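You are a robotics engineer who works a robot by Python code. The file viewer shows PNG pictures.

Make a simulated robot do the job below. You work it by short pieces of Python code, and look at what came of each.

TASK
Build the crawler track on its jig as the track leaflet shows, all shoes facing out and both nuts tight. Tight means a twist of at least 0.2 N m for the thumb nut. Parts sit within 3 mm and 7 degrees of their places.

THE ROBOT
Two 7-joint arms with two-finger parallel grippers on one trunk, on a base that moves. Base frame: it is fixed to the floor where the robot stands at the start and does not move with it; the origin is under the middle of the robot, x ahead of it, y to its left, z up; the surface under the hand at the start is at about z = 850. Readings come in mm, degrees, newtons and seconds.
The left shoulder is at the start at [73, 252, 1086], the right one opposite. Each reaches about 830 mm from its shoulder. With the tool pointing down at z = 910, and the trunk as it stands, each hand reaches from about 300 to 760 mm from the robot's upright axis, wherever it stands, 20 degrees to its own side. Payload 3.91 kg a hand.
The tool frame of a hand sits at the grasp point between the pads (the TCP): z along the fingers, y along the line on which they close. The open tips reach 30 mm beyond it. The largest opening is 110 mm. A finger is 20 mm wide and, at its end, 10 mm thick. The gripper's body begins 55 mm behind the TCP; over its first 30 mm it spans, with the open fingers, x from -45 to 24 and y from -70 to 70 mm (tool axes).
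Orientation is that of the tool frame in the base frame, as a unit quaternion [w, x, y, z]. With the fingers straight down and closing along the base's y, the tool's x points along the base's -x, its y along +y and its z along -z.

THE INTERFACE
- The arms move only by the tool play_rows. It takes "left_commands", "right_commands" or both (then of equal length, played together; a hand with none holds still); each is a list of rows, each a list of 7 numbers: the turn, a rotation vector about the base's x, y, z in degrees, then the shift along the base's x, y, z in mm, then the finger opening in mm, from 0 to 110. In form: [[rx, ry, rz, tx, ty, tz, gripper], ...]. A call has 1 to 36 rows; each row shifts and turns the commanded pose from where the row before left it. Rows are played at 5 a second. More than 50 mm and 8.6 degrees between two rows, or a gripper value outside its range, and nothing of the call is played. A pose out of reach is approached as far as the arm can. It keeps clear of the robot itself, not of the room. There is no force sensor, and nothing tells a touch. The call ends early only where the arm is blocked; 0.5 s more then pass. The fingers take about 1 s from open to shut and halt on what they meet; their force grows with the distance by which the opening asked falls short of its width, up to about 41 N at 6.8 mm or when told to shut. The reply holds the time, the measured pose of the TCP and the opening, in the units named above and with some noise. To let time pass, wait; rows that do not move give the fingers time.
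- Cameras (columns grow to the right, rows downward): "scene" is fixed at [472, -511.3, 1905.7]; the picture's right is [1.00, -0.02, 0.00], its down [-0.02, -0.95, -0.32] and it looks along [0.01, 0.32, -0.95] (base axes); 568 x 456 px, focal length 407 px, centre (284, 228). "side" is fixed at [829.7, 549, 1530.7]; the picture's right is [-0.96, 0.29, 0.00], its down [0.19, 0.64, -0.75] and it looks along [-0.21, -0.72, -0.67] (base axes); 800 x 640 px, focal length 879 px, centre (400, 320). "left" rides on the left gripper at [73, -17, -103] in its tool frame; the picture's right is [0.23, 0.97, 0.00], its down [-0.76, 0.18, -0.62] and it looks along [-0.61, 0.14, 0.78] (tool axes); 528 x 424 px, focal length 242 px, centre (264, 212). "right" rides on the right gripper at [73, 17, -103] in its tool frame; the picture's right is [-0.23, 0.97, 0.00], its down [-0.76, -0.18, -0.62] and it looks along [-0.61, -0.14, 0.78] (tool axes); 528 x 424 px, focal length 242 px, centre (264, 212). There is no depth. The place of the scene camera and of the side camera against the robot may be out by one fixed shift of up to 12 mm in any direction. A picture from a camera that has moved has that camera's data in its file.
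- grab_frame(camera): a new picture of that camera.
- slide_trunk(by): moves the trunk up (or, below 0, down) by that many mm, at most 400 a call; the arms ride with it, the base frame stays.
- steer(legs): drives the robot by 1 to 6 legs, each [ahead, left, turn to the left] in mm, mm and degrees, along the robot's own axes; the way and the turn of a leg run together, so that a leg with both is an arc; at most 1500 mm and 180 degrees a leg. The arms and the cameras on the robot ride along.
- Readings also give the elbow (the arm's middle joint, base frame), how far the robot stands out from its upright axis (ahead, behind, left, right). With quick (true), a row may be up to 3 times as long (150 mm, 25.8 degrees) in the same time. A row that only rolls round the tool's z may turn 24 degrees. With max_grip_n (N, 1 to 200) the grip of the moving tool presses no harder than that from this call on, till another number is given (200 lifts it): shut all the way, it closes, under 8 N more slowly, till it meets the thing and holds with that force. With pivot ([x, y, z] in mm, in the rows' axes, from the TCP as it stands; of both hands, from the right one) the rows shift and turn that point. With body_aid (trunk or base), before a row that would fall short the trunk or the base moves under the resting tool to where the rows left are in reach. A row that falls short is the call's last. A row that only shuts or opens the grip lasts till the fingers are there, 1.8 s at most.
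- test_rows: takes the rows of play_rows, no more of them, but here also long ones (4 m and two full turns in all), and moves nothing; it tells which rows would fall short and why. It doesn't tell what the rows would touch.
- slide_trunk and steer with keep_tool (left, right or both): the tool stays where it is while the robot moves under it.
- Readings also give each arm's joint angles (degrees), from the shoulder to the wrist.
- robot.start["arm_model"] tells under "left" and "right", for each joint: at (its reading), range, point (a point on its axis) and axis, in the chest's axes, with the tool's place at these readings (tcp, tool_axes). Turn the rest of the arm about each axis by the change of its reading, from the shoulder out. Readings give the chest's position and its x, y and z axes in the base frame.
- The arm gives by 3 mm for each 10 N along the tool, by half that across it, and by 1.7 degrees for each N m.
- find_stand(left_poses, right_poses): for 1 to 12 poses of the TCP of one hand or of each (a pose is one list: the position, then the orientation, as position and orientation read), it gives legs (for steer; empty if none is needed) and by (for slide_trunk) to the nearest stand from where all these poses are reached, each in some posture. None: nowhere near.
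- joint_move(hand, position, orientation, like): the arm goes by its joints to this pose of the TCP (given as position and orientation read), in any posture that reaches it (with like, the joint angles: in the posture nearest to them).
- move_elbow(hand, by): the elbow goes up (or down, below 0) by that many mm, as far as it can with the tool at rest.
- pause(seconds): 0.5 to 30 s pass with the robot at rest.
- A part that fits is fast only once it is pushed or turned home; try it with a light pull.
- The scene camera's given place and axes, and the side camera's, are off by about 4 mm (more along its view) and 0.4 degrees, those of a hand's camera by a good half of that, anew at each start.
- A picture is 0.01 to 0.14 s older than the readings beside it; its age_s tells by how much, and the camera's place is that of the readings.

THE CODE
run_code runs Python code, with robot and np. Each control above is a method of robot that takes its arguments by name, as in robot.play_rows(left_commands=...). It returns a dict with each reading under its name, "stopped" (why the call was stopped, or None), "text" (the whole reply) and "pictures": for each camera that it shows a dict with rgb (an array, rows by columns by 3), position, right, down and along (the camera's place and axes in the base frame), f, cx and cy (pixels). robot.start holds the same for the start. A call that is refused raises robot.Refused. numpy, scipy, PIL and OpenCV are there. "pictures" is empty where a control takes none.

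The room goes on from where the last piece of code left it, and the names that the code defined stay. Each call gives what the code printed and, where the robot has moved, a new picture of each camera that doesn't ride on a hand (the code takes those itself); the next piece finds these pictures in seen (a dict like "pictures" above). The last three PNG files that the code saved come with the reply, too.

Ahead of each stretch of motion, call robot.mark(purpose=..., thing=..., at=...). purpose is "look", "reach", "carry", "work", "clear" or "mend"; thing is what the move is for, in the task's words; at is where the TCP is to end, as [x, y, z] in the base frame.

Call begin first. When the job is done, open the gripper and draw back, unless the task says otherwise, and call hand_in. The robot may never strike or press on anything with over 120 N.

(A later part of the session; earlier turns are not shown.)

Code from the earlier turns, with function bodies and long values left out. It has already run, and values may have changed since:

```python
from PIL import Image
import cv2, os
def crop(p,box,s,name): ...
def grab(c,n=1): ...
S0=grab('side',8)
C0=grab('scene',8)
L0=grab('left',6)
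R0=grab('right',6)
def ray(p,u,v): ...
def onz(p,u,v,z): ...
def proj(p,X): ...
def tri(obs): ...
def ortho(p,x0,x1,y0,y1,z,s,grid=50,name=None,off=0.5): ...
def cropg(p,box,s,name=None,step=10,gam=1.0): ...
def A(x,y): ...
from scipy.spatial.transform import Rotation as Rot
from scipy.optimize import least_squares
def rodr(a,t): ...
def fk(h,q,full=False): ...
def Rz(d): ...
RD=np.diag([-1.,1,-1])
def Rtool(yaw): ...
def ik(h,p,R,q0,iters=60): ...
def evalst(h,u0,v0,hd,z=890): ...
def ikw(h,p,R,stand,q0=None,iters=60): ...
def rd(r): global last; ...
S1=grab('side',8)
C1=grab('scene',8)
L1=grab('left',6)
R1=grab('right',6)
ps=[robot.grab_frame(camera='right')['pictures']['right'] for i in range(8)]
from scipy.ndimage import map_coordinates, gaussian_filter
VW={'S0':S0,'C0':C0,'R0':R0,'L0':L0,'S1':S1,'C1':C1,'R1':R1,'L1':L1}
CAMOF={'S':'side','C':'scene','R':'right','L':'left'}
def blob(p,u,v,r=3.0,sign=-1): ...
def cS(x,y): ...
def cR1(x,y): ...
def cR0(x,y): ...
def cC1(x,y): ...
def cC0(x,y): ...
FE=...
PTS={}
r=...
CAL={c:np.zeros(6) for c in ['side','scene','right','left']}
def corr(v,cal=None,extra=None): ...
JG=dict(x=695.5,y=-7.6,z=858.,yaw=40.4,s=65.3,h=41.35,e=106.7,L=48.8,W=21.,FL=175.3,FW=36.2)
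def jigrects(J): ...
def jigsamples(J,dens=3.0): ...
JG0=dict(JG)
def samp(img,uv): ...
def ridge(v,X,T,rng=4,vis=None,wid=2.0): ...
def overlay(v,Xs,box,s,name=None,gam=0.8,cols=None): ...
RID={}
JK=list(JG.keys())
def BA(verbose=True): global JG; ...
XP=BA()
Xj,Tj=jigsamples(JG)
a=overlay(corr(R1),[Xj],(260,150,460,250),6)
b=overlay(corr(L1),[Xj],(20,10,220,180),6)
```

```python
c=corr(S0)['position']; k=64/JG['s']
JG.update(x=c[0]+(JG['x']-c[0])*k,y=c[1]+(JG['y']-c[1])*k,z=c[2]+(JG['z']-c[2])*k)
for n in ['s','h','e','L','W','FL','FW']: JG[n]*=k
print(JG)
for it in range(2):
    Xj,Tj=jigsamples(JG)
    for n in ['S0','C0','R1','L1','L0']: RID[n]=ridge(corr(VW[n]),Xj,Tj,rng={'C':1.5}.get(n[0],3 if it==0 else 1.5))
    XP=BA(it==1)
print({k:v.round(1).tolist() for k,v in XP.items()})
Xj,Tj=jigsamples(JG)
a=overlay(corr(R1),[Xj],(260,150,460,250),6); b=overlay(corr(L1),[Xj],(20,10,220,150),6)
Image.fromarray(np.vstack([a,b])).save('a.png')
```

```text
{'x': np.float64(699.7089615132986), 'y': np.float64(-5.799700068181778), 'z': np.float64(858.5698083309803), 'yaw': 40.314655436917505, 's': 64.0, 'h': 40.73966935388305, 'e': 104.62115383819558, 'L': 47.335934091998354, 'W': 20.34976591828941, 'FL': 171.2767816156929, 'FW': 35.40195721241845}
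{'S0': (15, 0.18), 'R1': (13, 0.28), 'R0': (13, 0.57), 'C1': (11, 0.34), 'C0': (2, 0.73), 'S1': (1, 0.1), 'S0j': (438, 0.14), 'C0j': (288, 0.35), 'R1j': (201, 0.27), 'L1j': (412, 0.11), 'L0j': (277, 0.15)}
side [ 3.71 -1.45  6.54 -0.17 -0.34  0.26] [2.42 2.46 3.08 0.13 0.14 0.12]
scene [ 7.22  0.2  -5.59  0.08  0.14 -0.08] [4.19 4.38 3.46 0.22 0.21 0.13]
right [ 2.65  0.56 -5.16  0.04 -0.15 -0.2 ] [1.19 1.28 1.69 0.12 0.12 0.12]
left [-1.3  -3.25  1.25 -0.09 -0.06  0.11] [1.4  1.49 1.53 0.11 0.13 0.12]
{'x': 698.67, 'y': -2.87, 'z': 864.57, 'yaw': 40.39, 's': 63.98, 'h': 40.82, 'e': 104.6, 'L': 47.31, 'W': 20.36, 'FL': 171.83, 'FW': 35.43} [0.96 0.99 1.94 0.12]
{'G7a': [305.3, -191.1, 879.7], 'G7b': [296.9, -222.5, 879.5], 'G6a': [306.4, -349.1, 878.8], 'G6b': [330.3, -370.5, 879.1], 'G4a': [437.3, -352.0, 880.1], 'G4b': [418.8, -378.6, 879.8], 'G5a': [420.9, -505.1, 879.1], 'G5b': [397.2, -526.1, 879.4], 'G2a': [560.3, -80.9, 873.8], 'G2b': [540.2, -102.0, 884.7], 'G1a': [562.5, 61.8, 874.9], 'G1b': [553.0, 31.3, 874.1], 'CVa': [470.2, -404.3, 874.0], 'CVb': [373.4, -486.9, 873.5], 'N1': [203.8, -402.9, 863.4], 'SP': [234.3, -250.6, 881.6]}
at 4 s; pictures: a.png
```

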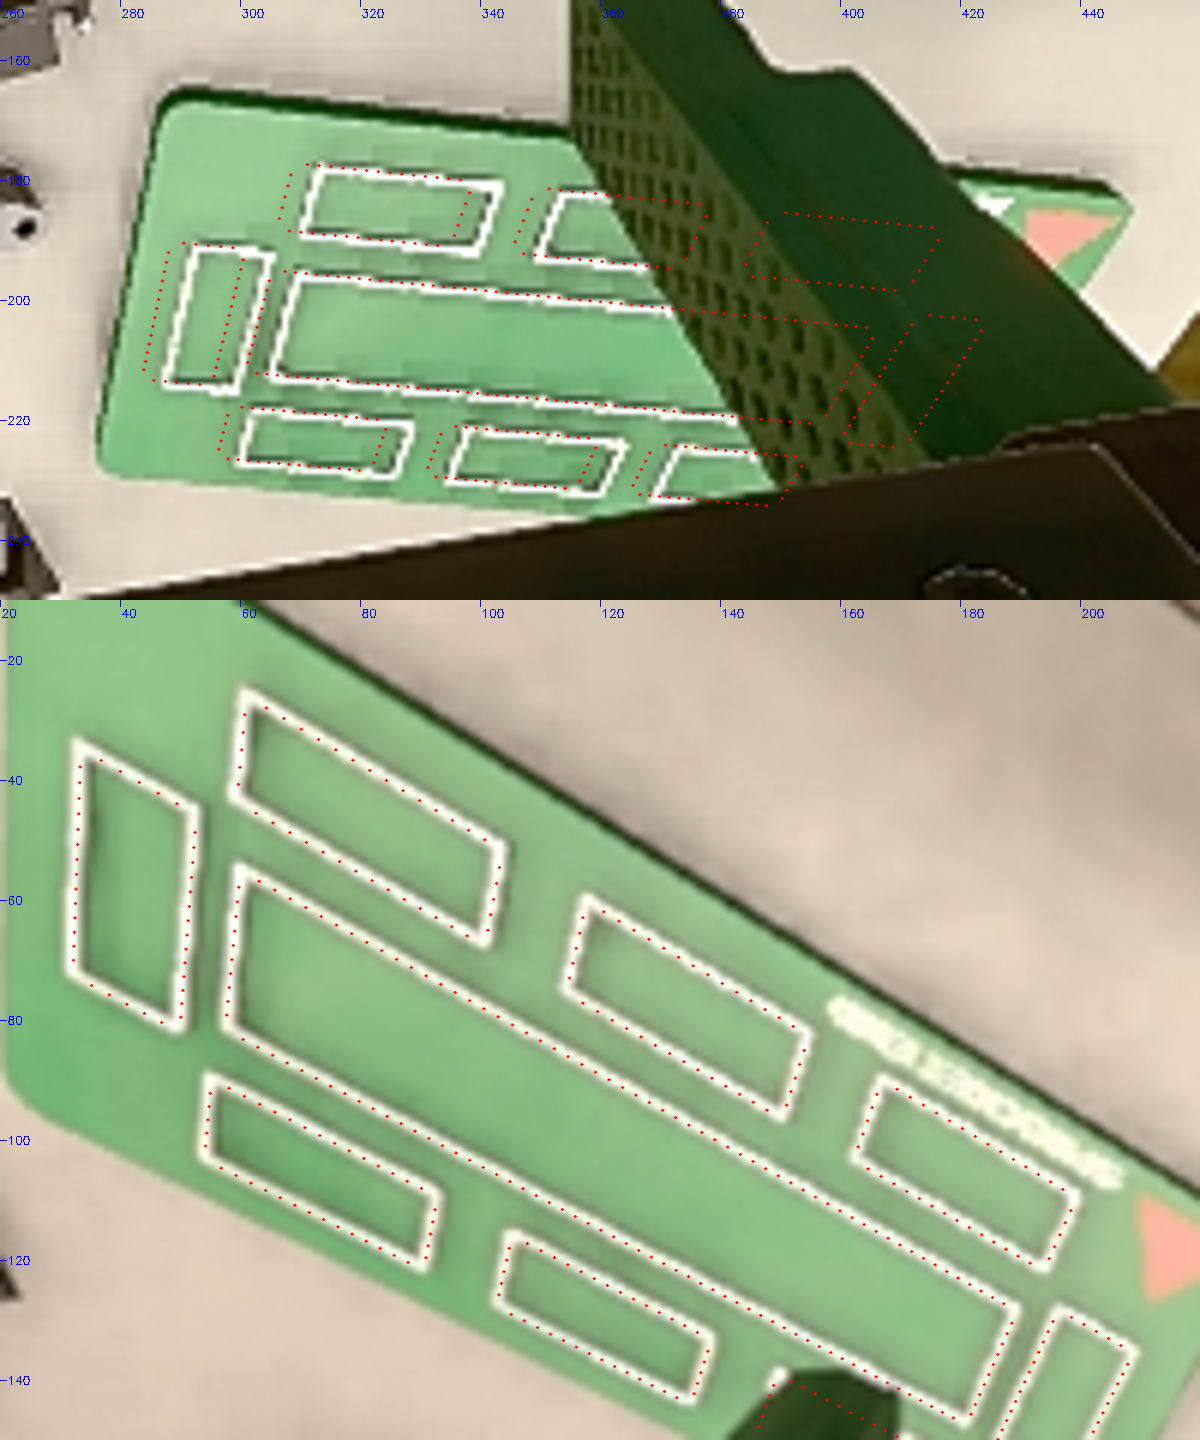

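```python
v=corr(R1); v['cx']+=4.3; RID['R1']=ridge(v,Xj,Tj,rng=2)
XP=BA()
def proj(p,X):
    X=np.asarray(X,float)-p['position']; z=X@p['along']; a=(X@p['right'])/z; b=(X@p['down'])/z
    k=1+p.get('k1',0)*(a*a+b*b)
    return np.stack([p['cx']+p['f']*a*k,p['cy']+p['f']*b*k],-1)
def ray(p,u,v):
    a0=(u-p['cx'])/p['f'];b0=(v-p['cy'])/p['f'];a,b=a0,b0
    for i in range(8): k=1+p.get('k1',0)*(a*a+b*b); a,b=a0/k,b0/k
    d=p['along']+p['right']*a+p['down']*b; return d/np.linalg.norm(d)
def BAx(sk=0,sf=0,sb=0):
    cams=list(CAL); names=list(PTS)
    X0=[XP[k] for k in names]
    x0=np.r_[np.concatenate([CAL[c] for c in cams]),[JG[k] for k in JK],np.zeros(11),np.ravel(X0)]
    def f(x,rep=False):
        cal={c:x[6*i:6*i+6] for i,c in enumerate(cams)}; J=dict(zip(JK,x[24:35])); ex=x[35:46]; X=x[46:].reshape(-1,3); r=[ex]; st={}; vs={}
        for n,v in VW.items():
            w=corr(v,cal); i=cams.index(v['cam']); w['k1']=ex[i]*sk; w['f']=w['f']*(1+ex[4+i]*sf)
            if n in('R1','L1'):
                R=Rz(ex[10]*sb*0.1); o=np.array([243,289,0]); w['position']=R@(w['position']-o)+o+np.r_[ex[8:10]*sb,0]
                for a in('right','down','along'): w[a]=R@w[a]
            vs[n]=w
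        for k,Xk in zip(names,X):
            for vn,q in PTS[k].items(): e=proj(vs[vn],Xk)-q; r.append(e/0.35); st.setdefault(vn,[]).append(e)
        Xj,_=jigsamples(J)
        for vn,(idx,pos,n) in RID.items():
            e=((proj(vs[vn],Xj[idx])-pos)*n).sum(1); r.append(e/0.3/np.sqrt(max(1,len(idx)/30))); st[vn+'j']=e
        for c in cams: r.append(cal[c]/([8,8,9,.3,.3,.3] if c[0]=='s' else [1.5,1.5,1.8,.17,.17,.17]))
        if rep:
            print({k:round(float(np.sqrt(np.mean(np.square(e)))),2) for k,e in st.items()})
            print({c:cal[c].round(2).tolist() for c in cams}); print('k1',(ex[:4]*sk).round(4),'f',(ex[4:8]*sf).round(4),'base',(ex[8:]*sb*[1,1,.1]).round(2)); print({k:round(float(v),1) for k,v in J.items()}); print(X[[0,2,4,10,11]].round(1).tolist())
        return np.concatenate(r)
    s=least_squares(f,x0,loss='soft_l1',f_scale=2.0,max_nfev=30); print('cost',s.cost); f(s.x,True)
for a in [(0.05,0,0),(0,0.02,0),(0,0,5),(0.05,0.02,5)]: print(a); BAx(*a)
```

```text
{'S0': (15, 0.12), 'R1': (13, 0.23), 'R0': (13, 0.52), 'C1': (11, 0.29), 'C0': (2, 0.92), 'S1': (1, 0.21), 'S0j': (438, 0.08), 'C0j': (288, 0.44), 'R1j': (275, 0.14), 'L1j': (412, 0.09), 'L0j': (277, 0.12)}
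side [-2.14 -0.21  8.03 -0.11 -0.07  0.08] [2.28 2.32 2.84 0.13 0.13 0.12]
scene [ -3.09  -1.25 -10.32  -0.02   0.67  -0.42] [4.9  4.41 3.3  0.22 0.25 0.13]
right [ 0.    0.58 -2.7   0.01 -0.17 -0.17] [0.97 1.22 1.49 0.12 0.11 0.11]
left [-0.36 -1.15  2.06 -0.13 -0.04  0.09] [1.26 1.2  1.49 0.11 0.13 0.11]
{'x': 700.59, 'y': -0.94, 'z': 866.98, 'yaw': 40.42, 's': 63.69, 'h': 40.55, 'e': 104.13, 'L': 47.07, 'W': 20.25, 'FL': 170.7, 'FW': 35.2} [0.89 0.9  1.8  0.12]
(0.05, 0, 0)
cost 84.18747856475622
{'S0': 0.12, 'R1': 0.24, 'R0': 0.55, 'C1': 0.29, 'C0': 0.94, 'S1': 0.22, 'S0j': 0.08, 'C0j': 0.43, 'R1j': 0.15, 'L1j': 0.11, 'L0j': 0.13}
{'side': [-1.93, -0.3, 8.92, -0.11, -0.06, 0.06], 'scene': [-4.64, -0.13, -9.12, -0.01, 0.74, -0.44], 'right': [-0.5, 0.23, -1.96, 0.02, -0.23, -0.24], 'left': [-0.34, -0.93, 1.14, -0.01, -0.15, 0.12]}
k1 [0.029  0.0292 0.0035 0.0058] f [ 0. -0. -0. -0.] base [-0. -0.  0.]
{'x': 699.9, 'y': -1.9, 'z': 866.4, 'yaw': 40.4, 's': 63.6, 'h': 40.5, 'e': 103.9, 'L': 47.0, 'W': 20.2, 'FL': 170.4, 'FW': 35.2}
[[305.5, -194.4, 878.4], [306.8, -351.2, 878.0], [437.0, -354.5, 879.0], [562.3, 58.0, 871.8], [552.8, 27.6, 871.2]]
(0, 0.02, 0)
cost 85.32618121222447
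{'S0': 0.13, 'R1': 0.25, 'R0': 0.55, 'C1': 0.29, 'C0': 0.92, 'S1': 0.24, 'S0j': 0.07, 'C0j': 0.44, 'R1j': 0.16, 'L1j': 0.09, 'L0j': 0.12}
{'side': [-2.08, -0.61, 1.26, -0.08, -0.04, 0.12], 'scene': [-3.98, -1.1, 1.3, -0.02, 0.7, -0.41], 'right': [-0.61, 0.38, -3.9, -0.02, -0.17, -0.18], 'left': [-0.38, -1.09, 2.11, -0.16, -0.07, 0.13]}
k1 [-0.  0. -0. -0.] f [ 0.0079 -0.0104  0.0025 -0.0042] base [-0. -0.  0.]
{'x': 700.0, 'y': -1.3, 'z': 867.8, 'yaw': 40.4, 's': 63.7, 'h': 40.6, 'e': 104.2, 'L': 47.1, 'W': 20.3, 'FL': 170.8, 'FW': 35.2}
[[304.9, -193.9, 879.5], [306.1, -351.0, 879.0], [436.7, -354.1, 879.9], [562.3, 58.7, 872.9], [552.7, 28.2, 872.4]]
(0, 0, 5)
cost 82.10820407737171
{'S0': 0.12, 'R1': 0.24, 'R0': 0.5, 'C1': 0.29, 'C0': 0.92, 'S1': 0.2, 'S0j': 0.08, 'C0j': 0.45, 'R1j': 0.14, 'L1j': 0.1, 'L0j': 0.13}
{'side': [-1.65, 0.06, 6.83, -0.16, -0.11, -0.01], 'scene': [-2.53, -1.38, -11.23, -0.02, 0.65, -0.51], 'right': [0.12, 0.82, -2.32, 0.07, -0.15, -0.14], 'left': [-0.12, -0.9, 2.66, -0.12, 0.01, 0.1]}
k1 [-0. -0.  0. -0.] f [-0. -0.  0. -0.] base [-1.45 -0.04  0.16]
{'x': 700.8, 'y': 0.1, 'z': 866.3, 'yaw': 40.5, 's': 63.7, 'h': 40.6, 'e': 104.2, 'L': 47.1, 'W': 20.3, 'FL': 170.8, 'FW': 35.2}
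[[305.5, -193.3, 878.5], [306.7, -351.0, 877.4], [437.6, -354.1, 878.2], [562.8, 59.9, 871.7], [553.3, 29.3, 871.0]]
(0.05, 0.02, 5)
cost 79.14984237288685
{'S0': 0.11, 'R1': 0.24, 'R0': 0.5, 'C1': 0.28, 'C0': 0.92, 'S1': 0.13, 'S0j': 0.09, 'C0j': 0.44, 'R1j': 0.14, 'L1j': 0.1, 'L0j': 0.14}
{'side': [-2.13, 1.37, 2.88, -0.16, -0.16, 0.03], 'scene': [-1.77, -0.73, -1.25, -0.05, 0.68, -0.57], 'right': [-0.17, 0.53, -1.36, 0.04, -0.15, -0.16], 'left': [0.08, -0.47, 1.32, -0.04, -0.09, 0.09]}
k1 [0.0017 0.0238 0.0025 0.0051] f [ 0.0056 -0.0097  0.0029  0.0064] base [-0.71  0.76  0.12]
{'x': 702.1, 'y': -0.4, 'z': 864.5, 'yaw': 40.5, 's': 63.8, 'h': 40.6, 'e': 104.2, 'L': 47.1, 'W': 20.3, 'FL': 170.9, 'FW': 35.3}
[[306.8, -194.1, 876.1], [308.2, -352.0, 874.9], [439.1, -354.9, 876.1], [564.0, 59.5, 869.8], [554.6, 28.9, 869.2]]
at 4 s; pictures: none, as the robot has not moved
```

```python
best=None
for du in np.arange(-3,3.1,0.5):
    for dv in np.arange(-3,3.1,0.5):
        sc=samp(C0['rgb'][...,2].astype(float),proj(corr(C0),Xj)+[du,dv]).mean()
        if best is None or sc>best[0]: best=(sc,du,dv)
print(best); v=corr(C0); v['cx']+=best[1]; v['cy']+=best[2]; RID['C0']=ridge(v,Xj,Tj,rng=1)
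XP=BA(); print({k:v.round(1).tolist() for k,v in XP.items()})
# ---------- generic edge model ----------
def box(x0,x1,y0,y1,z0,z1,edges=True): return ('box',np.array([x0,y0,z0]),np.array([x1,y1,z1]),edges)
def cyl(x,y,r,z0,z1,edges=True,a0=0,a1=360): return ('cyl',x,y,r,z0,z1,edges,a0,a1)
def ring(x,y,r,z): return ('ring',x,y,r,z)
def seg(a,b): return ('seg',np.array(a,float),np.array(b,float))
def edges_of(prims,prims0,c,dens):
    Pp=[];T=[]
    def line(a,b,a0,b0):
        L=np.linalg.norm(b0-a0); n=max(1,int(L/dens))
        if L<1.2: return
        t=((np.arange(n)+0.5)/n)[:,None]; Pp.append(a+(b-a)*t); T.append(np.tile((b0-a0)/L,(n,1)))
    def arc(x,y,r,z,r0,a0=0,a1=360):
        n=max(6,int(np.radians(a1-a0)*r0/dens)); a=np.radians(a0+(a1-a0)*(np.arange(n)+.5)/n)
        Pp.append(np.c_[x+r*np.cos(a),y+r*np.sin(a),np.full(n,z)]); T.append(np.c_[-np.sin(a),np.cos(a),np.zeros(n)])
    for p,p0 in zip(prims,prims0):
        if p[0]=='box' and p[3]:
            for ax in range(3):
                o=[i for i in range(3) if i!=ax]
                for s1 in(1,2):
                    for s2 in(1,2):
                        ends=[]
                        for q in(p,p0):
                            a=np.zeros(3);a[o[0]]=q[s1][o[0]];a[o[1]]=q[s2][o[1]];b=a.copy();a[ax]=q[1][ax];b[ax]=q[2][ax]; ends+=[a,b]
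                        line(*ends)
        elif p[0]=='cyl' and p[6]:
            _,x,y,r,z0,z1,e,a0,a1=p
            if e in(True,'bot','nt'): arc(x,y,r,z0,p0[3],a0,a1)
            if e in(True,'top'): arc(x,y,r,z1,p0[3],a0,a1)
            d=c[:2]-[x,y]; D=np.linalg.norm(d); th=np.arctan2(d[1],d[0]); al=np.arccos(min(r/max(D,1e-6),1))
            for s in(-1,1):
                q=np.array([x+r*np.cos(th+s*al),y+r*np.sin(th+s*al)])
                line(np.r_[q,z0],np.r_[q,z1],np.r_[0,0,p0[4]],np.r_[0,0,p0[5]])
        elif p[0]=='ring': arc(p[1],p[2],p[3],p[4],p0[3])
        elif p[0]=='seg': line(p[1],p[2],p0[1],p0[2])
    return np.vstack(Pp),np.vstack(T)
def blocked(X,c,prims,sh=0.12):
    d=c-X; L=np.linalg.norm(d,axis=1); d=d/L[:,None]; d=np.where(np.abs(d)<1e-9,1e-9,d); out=np.zeros(len(X),bool)
    for p in prims:
        if p[0]=='box':
            t1=(p[1]+sh-X)/d;t2=(p[2]-sh-X)/d; a=np.minimum(t1,t2).max(1);b=np.maximum(t1,t2).min(1)
        elif p[0]=='cyl':
            o=X[:,:2]-[p[1],p[2]];A_=(d[:,:2]**2).sum(1);B=(o*d[:,:2]).sum(1);C=(o*o).sum(1)-(p[3]-sh)**2;D=B*B-A_*C
            sq=np.sqrt(np.maximum(D,0));t1=(p[4]+sh-X[:,2])/d[:,2];t2=(p[5]-sh-X[:,2])/d[:,2]
            a=np.maximum((-B-sq)/A_,np.minimum(t1,t2));b=np.where(D>0,np.minimum((-B+sq)/A_,np.maximum(t1,t2)),-1e9)
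        else: continue
        out|=(b>a)&(b>0.05)&(a<L)
    return out
def gripprims(w):
    g=[box(-45,25.5,-72,72,-120,-54)]
    for s in(-1,1):
        for (z0,z1,t,x) in[(8,31,11,10.7),(-56,8,19,11.5)]:
            a,b=sorted([s*(w/2),s*(w/2+t)]); g.append(box(-x,x,a,b,z0,z1))
    return g
def visible(v,Rw,tw,prims,Xo,occ=()):
    c=Rw.T@(v['position']-tw); vis=~blocked(Xo,c,prims); Xw=Xo@Rw.T+tw
    if 'tcp' in v:
        Rt,tt,w=v['tcp']; vis&=~blocked((Xw-tt)@Rt,Rt.T@(v['position']-tt),gripprims(w),0)
    for (Ro,to,po) in occ: vis&=~blocked((Xw-to)@Ro,Ro.T@(v['position']-to),po,-0.3)
    uv=proj(v,Xw); H,W=v['rgb'].shape[:2]
    return vis&(uv[:,0]>4)&(uv[:,0]<W-4)&(uv[:,1]>4)&(uv[:,1]<H-4)&((Xw-v['position'])@v['along']>20)
def edgesearch(v,X,T,rng,thr=7,gam=0.7):
    if 'g' not in VW[v['name']]: VW[v['name']]['g']=(255*(v['rgb']/255.)**gam).astype(np.float32)
    G=VW[v['name']]['g']
    uv=proj(v,X); t=proj(v,X+T*0.3)-uv; ln=np.linalg.norm(t,axis=1); t/=ln[:,None]+1e-9; n=np.stack([-t[:,1],t[:,0]],1)
    s=np.arange(-rng-1,rng+1.01,0.25); Q=uv[:,None]+n[:,None]*s[None,:,None]
    def sm(Q): return cv2.remap(G,(Q[...,0]-0.5).astype(np.float32),(Q[...,1]-0.5).astype(np.float32),cv2.INTER_LINEAR)
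    pr=sum(sm(Q+t[:,None]*a) for a in(-0.8,0,0.8))/3
    g=np.linalg.norm(pr[:,4:]-pr[:,:-4],axis=2)/1.732; g=cv2.blur(g,(3,1)); ss=s[2:-2]
    pk=np.zeros_like(g,bool); pk[:,1:-1]=(g[:,1:-1]>=g[:,:-2])&(g[:,1:-1]>g[:,2:])&(g[:,1:-1]>thr)
    sc=np.where(pk,np.sqrt(g)*np.exp(-0.5*(ss/(0.7*rng))**2),0); k=sc.argmax(1); i=np.arange(len(X)); ok=sc[i,k]>0
    k=np.clip(k,1,g.shape[1]-2); a,b,c=g[i,k-1],g[i,k],g[i,k+1]; off=ss[k]+0.25*np.clip(0.5*(a-c)/np.minimum(a-2*b+c,-1e-6),-.5,.5)
    wt=np.clip(b/35,0.15,1)*np.clip(ln/0.3/(v['f']/np.linalg.norm(X-v['position'],axis=1)),0.2,1)
    return ok,uv+n*off[:,None],n,wt
def PR(q): return Rot.from_rotvec(np.radians([q[4],q[5],0])).as_matrix()@Rz(q[3]),np.array(q[:3],float)   # pose x,y,z,yaw,tx,ty
def fit(model,sh,q0,views,sig=(5,5,5,10,.01,.01),free={},rngs=(3,2,1.5,1.2),occ=(),frames=None,dens=1.5,pr=True,prior=None):
    """frames: per view (R,t) of the parent frame (held things); sig: prior on the pose"""
    fk_=list(free); x=np.r_[q0,[sh[k] for k in fk_]].astype(float); xp=x.copy(); sg=np.r_[sig,[free[k] for k in fk_]]
    if prior is not None: xp[:6]=prior
    vs=[corr(VW[n]) for n in views]; p0=model(sh); fr=frames or [(np.eye(3),np.zeros(3))]*len(vs)
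    def geo(x,v,F):
        s=dict(sh); s.update(zip(fk_,x[6:])); R,t=PR(x[:6]); t=F[0]@t+F[1]; R=F[0]@R; pm=model(s)
        Xo,To=edges_of(pm,p0,R.T@(v['position']-t),dens if v['cam'] in('right','left') else dens*1.5); return pm,R,t,Xo,To
    for rng in rngs:
        ob=[]
        for v,F in zip(vs,fr):
            pm,R,t,Xo,To=geo(x,v,F); vis=np.where(visible(v,R,t,pm,Xo,occ))[0]
            if len(vis)==0: ob.append((vis,np.zeros((0,2)),np.zeros((0,2)),np.zeros(0))); continue
            ok,pos,n,wt=edgesearch(v,Xo[vis]@R.T+t,To[vis]@R.T,rng if v['cam']!='scene' else min(rng,1.2)); ob.append((vis[ok],pos[ok],n[ok],wt[ok]*(0.5 if v['cam']=='scene' else 1)))
        def res(x):
            r=[]
            for v,F,(i,pos,n,wt) in zip(vs,fr,ob):
                pm,R,t,Xo,To=geo(x,v,F); r.append(((proj(v,Xo[i]@R.T+t)-pos)*n).sum(1))
            return np.concatenate(r)
        W=np.concatenate([o[3] for o in ob]); r0=res(x); J=np.stack([(res(x+np.eye(len(x))[j]*0.02)-r0)/0.02 for j in range(len(x))],1); dx=np.zeros(len(x))
        for it in range(12):
            r=r0+J@dx; w=W/(1+(r/(0.3*rng))**2)**2/0.8**2
            H=J.T@(J*w[:,None])+np.diag(1/sg**2); dx=np.linalg.solve(H,-J.T@(w*r0)-(x-xp)/sg**2)
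        x=x+dx
    sd=np.sqrt(np.diag(np.linalg.inv(H))); s=dict(sh); s.update({k:float(a) for k,a in zip(fk_,x[6:])})
    if pr: print('fit',x[:6].round(2),'sd',sd[:6].round(2),{k:round(s[k],2) for k in fk_},'n',[len(o[0]) for o in ob],'med',np.median(np.abs(r)).round(2))
    fit.ob=ob; fit.sd=sd
    return x[:6],s
def show(items,views,name='a.png',size=640,pad=14,gam=0.65,occ=(),frames=None,raw=False,cols=None):
    ims=[]
    for j,vn in enumerate(views):
        v=corr(VW[vn]); Xs=[]; al=[]
        for (model,sh,q) in items:
            R,t=PR(q)
            if frames: t=frames[j][0]@t+frames[j][1]; R=frames[j][0]@R
            pm=model(sh); Xo,To=edges_of(pm,pm,R.T@(v['position']-t),1.2 if v['cam'] in('right','left') else 2.2); vis=visible(v,R,t,pm,Xo,occ); Xs.append(Xo[vis]@R.T+t); al.append(Xo@R.T+t)
        uv=proj(v,np.vstack(al)); c=(uv.max(0)+uv.min(0))/2; h=int(min((uv.max(0)-uv.min(0)).max()/2+pad,200)); b=(int(c[0])-h,int(c[1])-h,int(c[0])+h,int(c[1])+h)
        if raw: ims.append(cv2.resize(overlay(v,[],b,size/(2*h),gam=gam),(size,size)))
        ims.append(cv2.resize(overlay(v,Xs,b,size/(2*h),gam=gam),(size,size)))
    nc=cols or min(len(ims),2 if size>500 else 3)
    while len(ims)%nc: ims.append(np.zeros_like(ims[0]))
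    Image.fromarray(np.vstack([np.hstack(ims[i:i+nc]) for i in range(0,len(ims),nc)])).save(name)
def mframe(s):
    p=[box(-s['L']/2,s['L']/2,-s['W']/2,s['W']/2,0,s['t']),box(-s['bl']/2,s['bl']/2,-s['bw']/2,s['bw']/2,s['t'],s['bh'])]
    for a in(-1,1): p+=[cyl(a*s['a'],0,s['r1'],s['t'],s['h1']),cyl(a*s['a'],0,s['r2'],s['h1'],s['h2'],'top')]
    return p
SF=dict(L=168,W=32,t=4,bl=52,bw=20,bh=26,a=64,r1=5,h1=30,r2=3,h2=48)
s0=corr(S0);c1=corr(C1)
print(tri([(s0,368.3,244.6),(corr(C0),*cC0(945,642))]),tri([(s0,424.9,194),(corr(C0),*cC0(779,793))]))
b=np.array([onz(s0,255+x/7,180+y/7,880) for x,y in[(870,402),(975,435),(1125,298),(1025,258)]]); print(b.round(1))
qF=np.r_[b.mean(0)[:2],854,41,0,0]
qF,SF=fit(mframe,SF,qF,['S0','C1'],sig=(5,5,2,5,.01,.01),free=dict(L=4,W=3,t=1,bl=4,bw=3,bh=3,r1=1,h1=4,r2=1,h2=4),rngs=(4,3,3,2,1.5))
show([(mframe,SF,qF)],['S0','C1'])
```

```text
(np.float64(195.93194039677553), np.float64(2.0), np.float64(-2.0))
{'S0': (15, 0.13), 'R1': (13, 0.19), 'R0': (13, 0.52), 'C1': (11, 0.26), 'C0': (2, 0.19), 'S1': (1, 0.25), 'S0j': (438, 0.08), 'C0j': (425, 0.14), 'R1j': (275, 0.12), 'L1j': (412, 0.08), 'L0j': (277, 0.11)}
side [-2.44  0.13  7.96 -0.09 -0.04  0.13] [2.24 2.28 2.82 0.12 0.13 0.11]
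scene [ 6.36  1.29 -3.13  0.03  0.08 -0.33] [3.83 4.16 3.14 0.21 0.19 0.12]
right [-0.29  0.3  -3.38 -0.01 -0.13 -0.13] [0.96 1.2  1.53 0.12 0.1  0.11]
left [-0.2  -0.86  1.95 -0.13 -0.05  0.13] [1.26 1.17 1.5  0.11 0.13 0.11]
{'x': 700.64, 'y': -0.68, 'z': 867.28, 'yaw': 40.36, 's': 63.69, 'h': 40.51, 'e': 104.14, 'L': 47.05, 'W': 20.22, 'FL': 170.47, 'FW': 35.18} [0.88 0.9  1.79 0.12]
{'G7a': [304.9, -193.6, 878.7], 'G7b': [296.5, -224.8, 878.7], 'G6a': [305.9, -351.1, 878.0], 'G6b': [329.8, -372.5, 878.4], 'G4a': [436.7, -354.3, 879.1], 'G4b': [418.1, -380.7, 878.8], 'G5a': [420.2, -506.9, 878.3], 'G5b': [396.5, -527.7, 878.6], 'G2a': [560.5, -83.9, 871.3], 'G2b': [540.3, -105.2, 882.3], 'G1a': [562.6, 59.0, 871.8], 'G1b': [553.1, 28.4, 871.2], 'CVa': [469.6, -406.4, 872.9], 'CVb': [372.8, -488.7, 872.8], 'N1': [202.8, -405.3, 863.0], 'SP': [234.1, -252.7, 881.2]}
(array([ 628.11554028, -265.43197059,  901.14896068]), [array([0.4, 0. ]), array([0.2, 0.1])]) (array([ 531.45642375, -348.97729239,  900.28394905]), [array([0.1, 0. ]), array([0., 0.])])
[[ 605.  -303.3  880. ]
 [ 590.  -288.6  880. ]
 [ 552.6 -320.2  880. ]
 [ 566.3 -337.3  880. ]]
fit [ 580.11 -307.66  858.03   40.38    0.     -0.  ] sd [0.18 0.38 0.46 0.1  0.01 0.01] {'L': 167.83, 'W': 32.48, 't': 4.38, 'bl': 50.6, 'bw': 21.89, 'bh': 25.5, 'r1': 5.66, 'h1': 30.15, 'r2': 3.82, 'h2': 49.11} n [430, 487] med 0.17
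at 4 s; pictures: a.png
```

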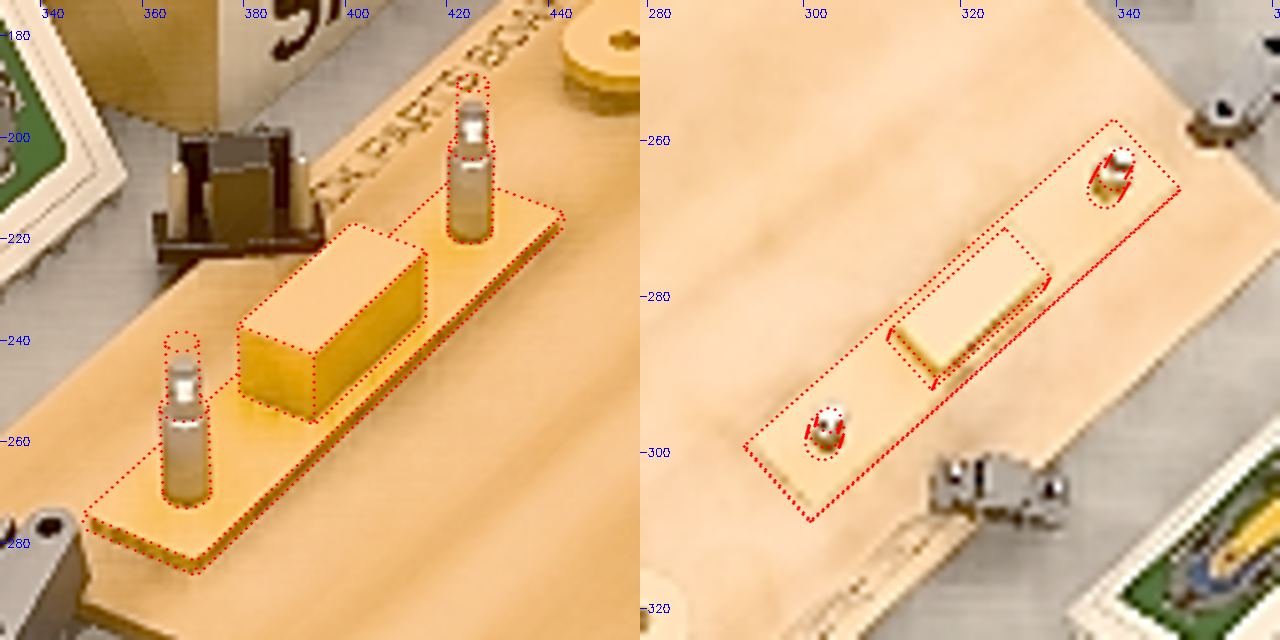

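```python
def q2R(q): return Rot.from_quat([q[1],q[2],q[3],q[0]]).as_matrix()
def Rof(s): return Rot.from_rotvec(np.radians([s[4],s[5],0])).as_matrix()@Rz(s[3])@RD
def sof(p,R,near=0):
    M=R@RD; z=M[:,2]; ax=np.cross([0,0,1.],z); n=np.linalg.norm(ax); rv=ax/n*np.arctan2(n,z[2]) if n>1e-9 else np.zeros(3)
    Y=Rot.from_rotvec(rv).as_matrix().T@M; yaw=np.degrees(np.arctan2(Y[1,0],Y[0,0])); yaw+=360*np.round((near-yaw)/360)
    return np.r_[p,yaw,np.degrees(rv[:2])]
def meas(r,h='right'): return sof(np.array(r[h+'_position']),q2R(r[h+'_orientation']),CMD[h][3])
CMD={'right':np.r_[467.9,4.3,1081.1,-30.1,0,0,110],'left':np.r_[736.4,189.7,1124.5,-30.1,0,0,110]}
def W(p=None,yaw=None,tilt=None,w=None,v=45,dz=0,a=8.2): return dict(p=p,yaw=yaw,tilt=tilt,w=w,v=v,dz=dz,a=a)
def plan(h,wps,blend=2.0,N=None):
    S=[CMD[h].copy()];T=[0]
    for k in wps:
        s=S[-1].copy()
        if k['p'] is not None: s[:3]=k['p']
        s[2]+=k['dz']
        if k['yaw'] is not None: s[3]=k['yaw']
        if k['tilt'] is not None: s[4:6]=k['tilt']
        if k['w'] is not None: s[6]=k['w']
        d=s-S[-1]; T.append(T[-1]+max(np.linalg.norm(d[:3])/k['v'],np.linalg.norm(d[3:6])/k['a'],np.hypot(np.linalg.norm(d[:3])/49.5,0),1e-3)); S.append(s)
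    S=np.array(S);T=np.array(T); blend=min(blend,T[-1]); n=N or max(1,int(np.ceil(T[-1]+blend-0.02))); T=T*(n-blend)/T[-1] if n>blend else T
    out=[]
    for i in range(1,n+1):
        tt=np.linspace(i-blend,i,21); out.append([np.interp(tt,T,S[:,j]).mean() for j in range(7)])
    out=np.array(out); out[-1]=S[-1]; return out
def torows(s0,states):
    rows=[];a=s0
    for b in states:
        rv=np.degrees(Rot.from_matrix(Rof(b)@Rof(a).T).as_rotvec()); rows.append([float(x) for x in np.r_[rv,b[:3]-a[:3],np.clip(b[6],0,110)]]); a=b
    return rows
def play(st,test=True,**kw):
    n=len(next(iter(st.values())))
    for i in range(0,n,36):
        args={h+'_commands':torows(CMD[h],s[i:i+36]) for h,s in st.items()}
        if test:
            t=robot.test_rows(**args); play.t=t
            if test=='only': print(t['text']); return
            if 'short' in t['text'] and not t['text'].lower().startswith(OKTXT): print('TEST:',t['text']); raise RuntimeError('unreachable')
        r=robot.play_rows(**args,**kw)
        for h,s in st.items(): CMD[h]=s[i:i+36][-1].copy()
        global last; last=r
        if r['stopped']: print('STOPPED',r['stopped'],r['text'][:600]); break
    for h in st:
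        m=meas(r,h); print(h[0],'t',r['t'],'n',n,'at',m.round(1),'err',(m-CMD[h][:6]).round(1),'w',r[h+'_width'],'q',np.round(r[h+'_joint angles']).astype(int))
    if r['stopped']: raise RuntimeError('stopped')
    return r
def go(*wps,h='right',blend=2.0,test=True,**kw): return play({h:plan(h,wps,blend)},test,**kw)
sr=plan('right',[W([570,-270,1000],-125,w=50),W([580,-307.6,950],-139.6,v=25)])
sl=plan('left',[W([720,500,920])],N=len(sr))
print(len(sr)); play({'right':sr,'left':sl},'only'); print(play.t.keys())
```

```text
17
every row is in reach
dict_keys(['stopped', 'text', 'every row is in reach', 'pictures'])
at 4 s; pictures: scene, side
```

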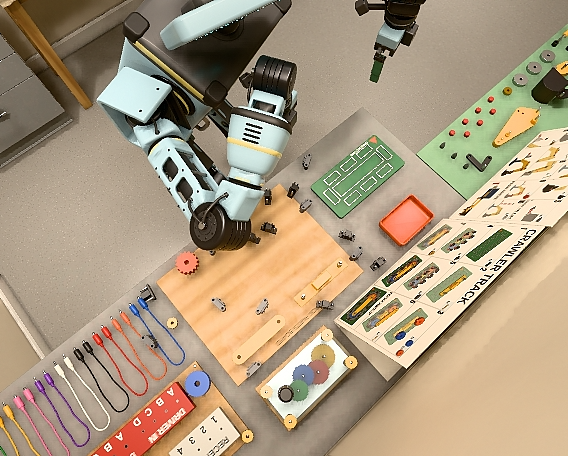

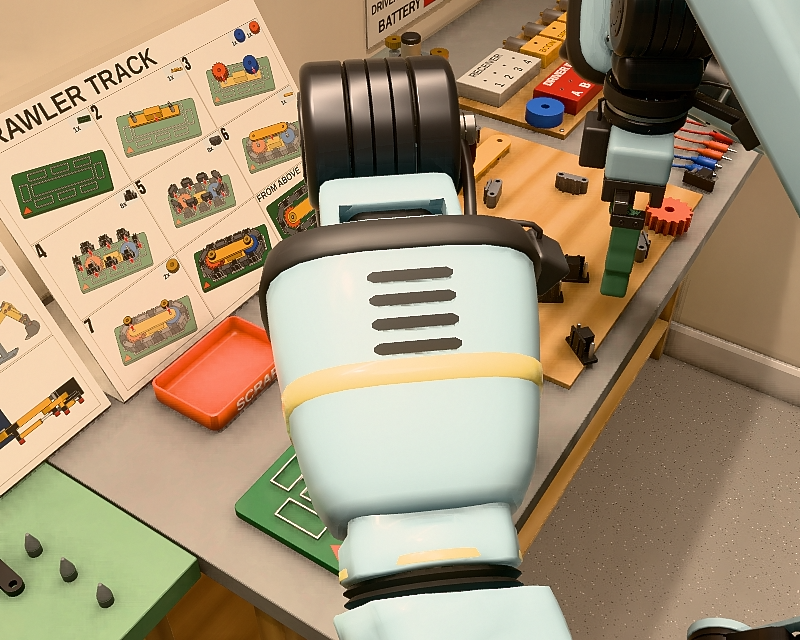

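```python
OKTXT='every row'
RMOUNT=None
def snap(name,cam='right',n=5):
    v=grab(cam,n); v['cam']=cam; v['name']=name
    if cam in('right','left'):
        v['tcp']=(q2R(last[cam+'_orientation']),np.array(last[cam+'_position']),last[cam+'_width'])
    VW[name]=v; return v
robot.mark(purpose='reach',thing='track frame',at=[580,-307.6,895])
play({'right':sr,'left':sl})
snap('R2'); snap('S2','side'); print(last['chest position'],last['left_elbow'],last['right_elbow'])
crop(VW['R2'],(0,0,528,300),2.6,'a.png')
```

```text
r t 7.6 n 17 at [ 5.833e+02 -3.060e+02  9.484e+02 -1.394e+02 -1.000e-01  2.000e-01] err [ 3.3  1.6 -1.6  0.2 -0.1  0.2] w 50.0 q [128  48 -91  79 -86  95 -39]
l t 7.6 n 17 at [ 7.208e+02  5.014e+02  9.193e+02 -3.010e+01 -0.000e+00 -1.000e-01] err [ 0.8  1.4 -0.7 -0.  -0.  -0.1] w 109.7 q [ 128  100  -91  137  -86   95 -142]
[291.6, 261.3, 1091.4] [576.3, 774.8, 1074.8] [274.2, -281.7, 1108.7]
at 8 s; pictures: scene, side, a.png
```

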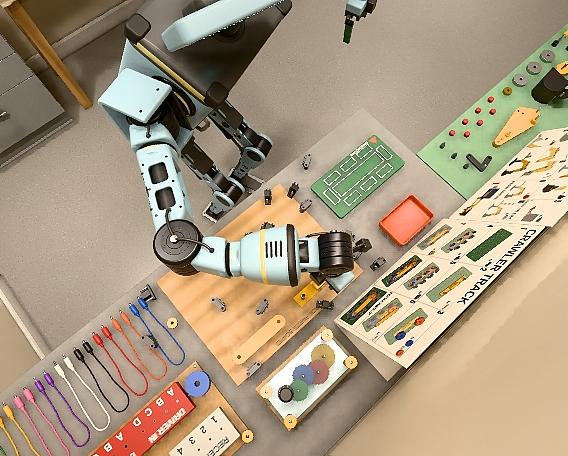

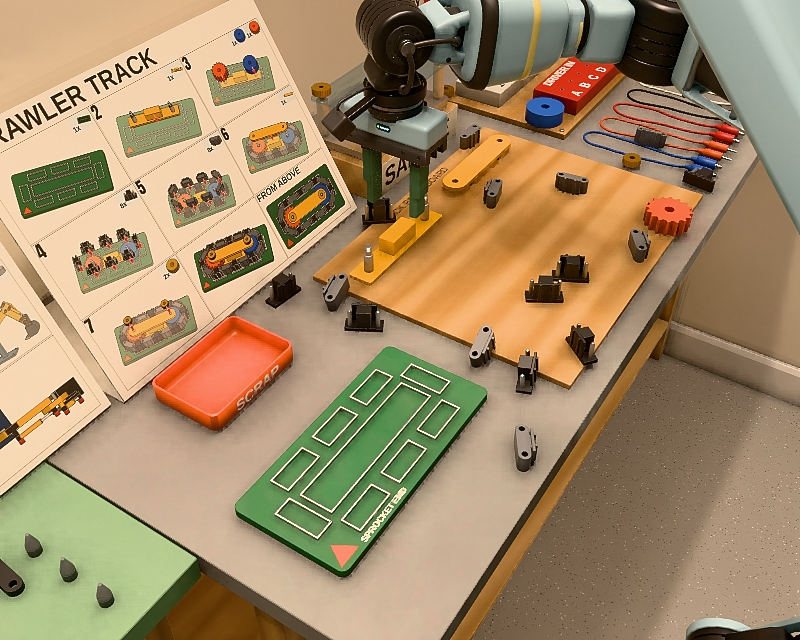

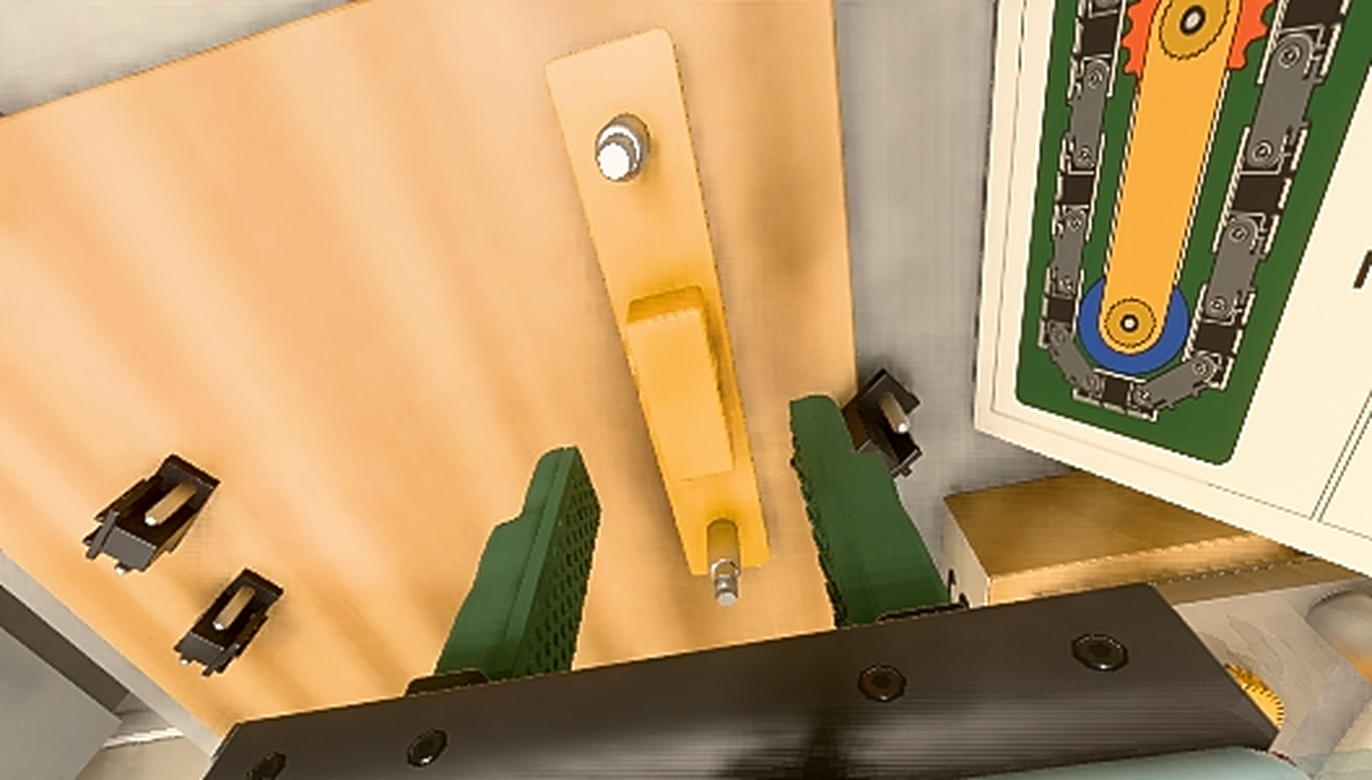

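```python
np.set_printoptions(suppress=True,linewidth=160)
def camR(v):
    R=np.stack([v['right'],v['down'],v['along']],1); u,_,vt=np.linalg.svd(R); return u@vt
MT=[]
def mount(r,v):
    Rt=q2R(r['right_orientation']); return Rt.T@(v['position']-r['right_position']),Rt.T@camR(v)
print(mount(robot.start,R0)[0],mount(r,R1)[0],mount(last,VW['R2'])[0])
print(last['pictures'].keys())
print(mount(robot.start,R0)[1].round(4),mount(r,R1)[1].round(4),mount(last,VW['R2'])[1].round(4))
print(grab('right')['position'],VW['R2']['position'])
SF.update(h2=44,r2=3.3)
q,s=fit(mframe,SF,qF,['R2'],sig=(5,5,5,5,.01,.01))
qF2,SF=fit(mframe,SF,qF,['S0','R2'],sig=(5,5,4,5,.01,.01),free=dict(L=4,W=3,t=1,bl=4,bw=3,bh=3,r1=1,h1=4,r2=1,h2=4),rngs=(4,3,3,2,1.5))
show([(mframe,SF,qF2)],['S0','R2'])
cropg(VW['R2'],(380,0,528,185),7,'b.png',step=0)
```

```text
Traceback (most recent call last):
  File "code18", line 8, in <module>
    print(mount(robot.start,R0)[0],mount(r,R1)[0],mount(last,VW['R2'])[0])
                                   ~~~~~^^^^^^
  File "code18", line 7, in mount
    Rt=q2R(r['right_orientation']); return Rt.T@(v['position']-r['right_position']),Rt.T@camR(v)
           ~^^^^^^^^^^^^^^^^^^^^^
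TypeError: 'float' object is not subscriptable
at 8 s; pictures: none, as the robot has not moved
```

```python
r1_={'right_position':[467.9,4.3,1081.1],'right_orientation':[0,0.26,0.966,-0.001]}
for a,b in[(robot.start,R0),(r1_,R1),(last,VW['R2'])]: print(mount(a,b)[0].round(2),mount(a,b)[1].round(4).ravel())
print(last['pictures'].keys())
print(grab('right')['position'],VW['R2']['position'])
SF.update(h2=44,r2=3.3)
q,s=fit(mframe,SF,qF,['R2'],sig=(5,5,5,5,.01,.01))
qF2,SF=fit(mframe,SF,qF,['S0','R2'],sig=(5,5,4,5,.01,.01),free=dict(L=4,W=3,t=1,bl=4,bw=3,bh=3,r1=1,h1=4,r2=1,h2=4),rngs=(4,3,3,2,1.5))
show([(mframe,SF,qF2)],['S0','R2'])
cropg(VW['R2'],(380,0,528,185),6,'b.png',step=0)
```

```text
[  72.3    17.3  -102.36] [-0.2276 -0.76   -0.6088  0.9738 -0.1778 -0.1421 -0.0003 -0.6252  0.7805]
[  71.95   17.09 -103.07] [-0.227  -0.7615 -0.6071  0.9739 -0.1792 -0.1393 -0.0028 -0.6229  0.7823]
[  71.56   15.95 -103.29] [-0.2281 -0.7614 -0.6068  0.9736 -0.1793 -0.141  -0.0014 -0.623   0.7822]
dict_keys([])
[ 648.4 -271.4 1051.4] [ 648.4 -271.4 1051.4]
fit [ 577.52 -306.84  857.99   40.2    -0.     -0.  ] sd [0.11 0.08 0.37 0.07 0.01 0.01] {} n [715] med 0.34
fit [ 579.76 -304.78  860.75   40.43    0.     -0.  ] sd [0.12 0.11 0.24 0.05 0.01 0.01] {'L': 170.04, 'W': 31.39, 't': 4.33, 'bl': 46.39, 'bw': 21.52, 'bh': 26.21, 'r1': 5.79, 'h1': 29.75, 'r2': 2.99, 'h2': 43.75} n [419, 650] med 0.22
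at 8 s; pictures: a.png, b.png
```

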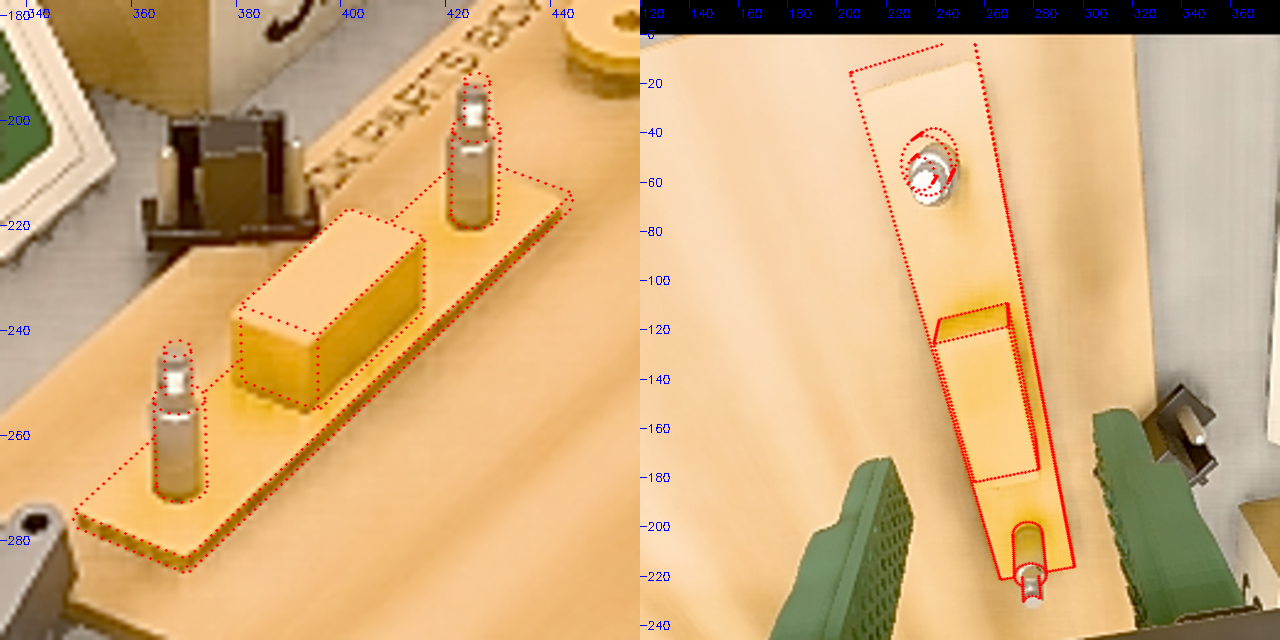

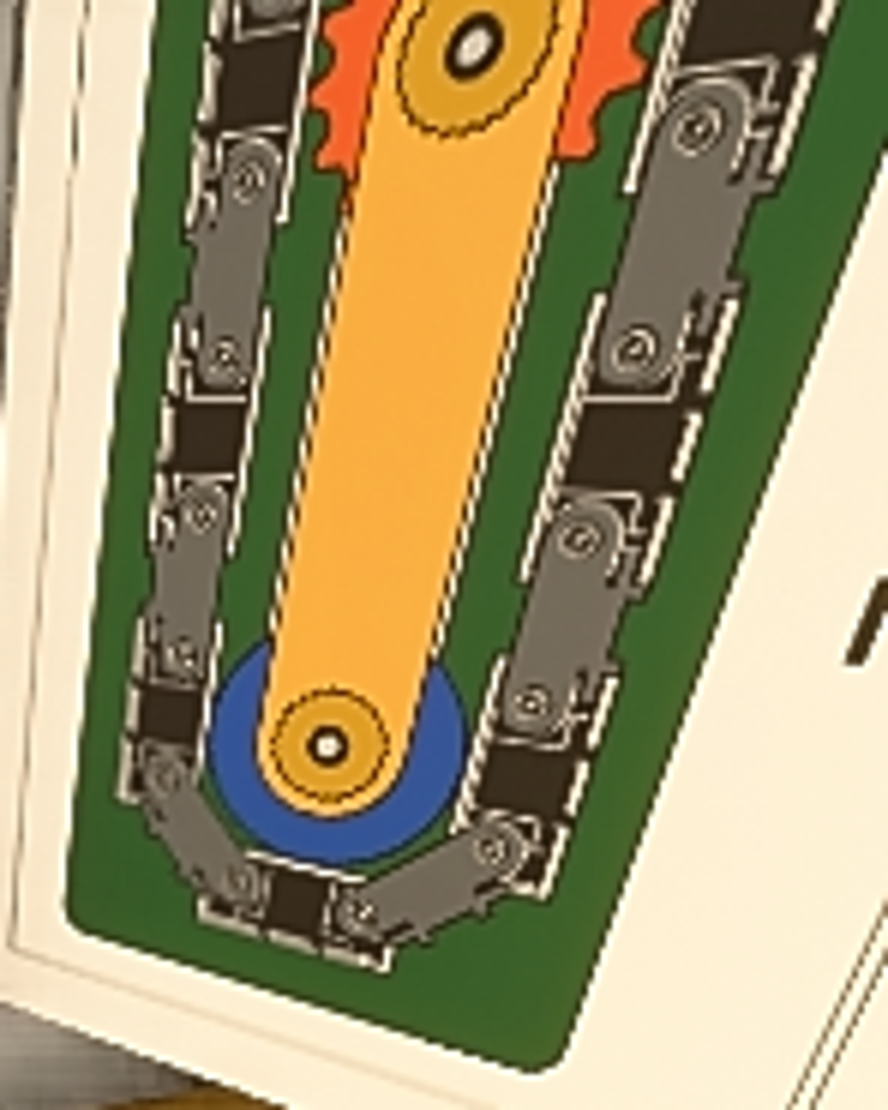

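```python
def mblack(s):
    p=[box(-s['L']/2,s['L']/2,s['y0'],s['y1'],0,s['t']),box(-s['bl']/2,s['bl']/2,s['by'],s['s0'],s['t'],s['h']),box(-s['sl']/2,s['sl']/2,s['s0'],s['s1'],s['t'],s['sh'])]
    for a in(-1,1): p+=[cyl(a*16,0,s['r'],s['t'],s['ph'],'nt'),ring(a*16,0,s['r2'],s['ph']+s['tip']),box(a*s['rx']-s['rw']/2,a*s['rx']+s['rw']/2,s['s1'],s['ry'],s['rz'],s['sh'])]
    return p
SB=dict(L=44,y0=-6.5,y1=10.5,t=3,bl=15,by=-6.5,s0=8,s1=10.5,h=24,sl=29,sh=24,r=2.2,ph=23,r2=1.2,tip=2,rx=7,rw=2,ry=13,rz=3)
def mgrey(s):
    r=s['R'];h=s['h']
    p=[box(-16,16,-r,r,0,h,False),cyl(16,0,r,0,h,True,-90,90),cyl(-16,0,r,0,h,True,90,270),box(-s['sl']/2,s['sl']/2,s['s0'],s['s1'],s['z0'],s['sh']),box(-8,8,r,s['s0'],s['z0'],s['sh'],False)]
    for a in(-1,1):
        p+=[seg([-16,a*r,h],[16,a*r,h]),seg([-16,a*r,0],[16,a*r,0]),ring(a*16,0,s['r'],h),box(a*s['rx']-s['rw']/2,a*s['rx']+s['rw']/2,s['s1'],s['ry'],s['z0'],s['sh'])]
    return p
SG=dict(R=6.5,h=21,sl=29,s0=8,s1=10.5,z0=0.5,sh=21,r=2.8,rx=7,rw=2,ry=13)
def pose2(a,b,h):
    """a->b is the part's +x (shoe on the left of it); a,b top points"""
    a=np.array(a);b=np.array(b); d=b-a; yaw=np.degrees(np.arctan2(d[1],d[0])); pit=np.degrees(np.arctan2(d[2],np.hypot(d[0],d[1])))
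    if abs(pit)<3: pit=0
    ax=Rz(yaw)@[0,-pit,0]; q=np.r_[0,0,0,yaw,ax[:2]]; R,_=PR(q); q[:3]=(a+b)/2-R@[0,0,h]; return q
s0=corr(S0)
Q={}
Q['B3']=pose2(onz(s0,560,281,882),onz(s0,532,280,882),25)
Q['B4']=pose2(onz(s0,559.5,262,882),onz(s0,587,263,882),25)
Q['B1']=pose2(onz(s0,592.7,343.3,882),onz(s0,579,324.5,882),25)
Q['B7']=pose2(onz(s0,366.7,206,882),onz(s0,391.3,205,882),25)
Q['B5']=pose2(onz(s0,349.3,311.3,875.5),onz(s0,377.8,312,875.5),25)
Q['B6']=pose2(onz(s0,290.2,273.3,875.5),onz(s0,271,286.3,875.5),25)
Q['G7']=pose2(XP['G7b'],XP['G7a'],21);Q['G6']=pose2(XP['G6a'],XP['G6b'],21);Q['G4']=pose2(XP['G4a'],XP['G4b'],21);Q['G5']=pose2(XP['G5b'],XP['G5a'],21);Q['G2']=pose2(XP['G2b'],XP['G2a'],21);Q['G1']=pose2(XP['G1b'],XP['G1a'],21)
for n in('R0','R1'): VW[n]['tcp']=(q2R((robot.start if n=='R0' else r1_)['right_orientation']),np.array((robot.start if n=='R0' else r1_)['right_position']),110)
for k,v in Q.items(): print(k,v.round(1))
show([(mblack,SB,Q['B3']),(mblack,SB,Q['B4'])],['S0','R0','R1','R2'],pad=6)
show([(mgrey,SG,Q['G7'])],['S2','R0','R1'],'b.png',size=450,pad=6)
```

```text
B3 [ 443.8 -164.4  857.   -20.1    0.     0. ]
B4 [ 399.3 -186.1  857.   159.8    0.     0. ]
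B1 [439.6 -68.2 857.  -88.1   0.    0. ]
B7 [ 587.4 -367.1  857.   167.2    0.     0. ]
B5 [ 658.  -179.8  850.5  161.     0.     0. ]
B6 [ 736.2 -262.6  850.5   33.5    0.     0. ]
G7 [ 300.7 -209.2  857.7   75.     0.     0. ]
G6 [ 317.8 -361.8  857.2  -41.9    0.     0. ]
G4 [ 427.4 -367.5  857.9 -125.1    0.     0. ]
G5 [ 408.4 -517.3  857.4   41.4    0.     0. ]
G2 [545.3 -99.9 857.1  46.5 -14.9  14.2]
G1 [557.9  43.7 850.5  72.6   0.    0. ]
at 8 s; pictures: a.png, b.png
```

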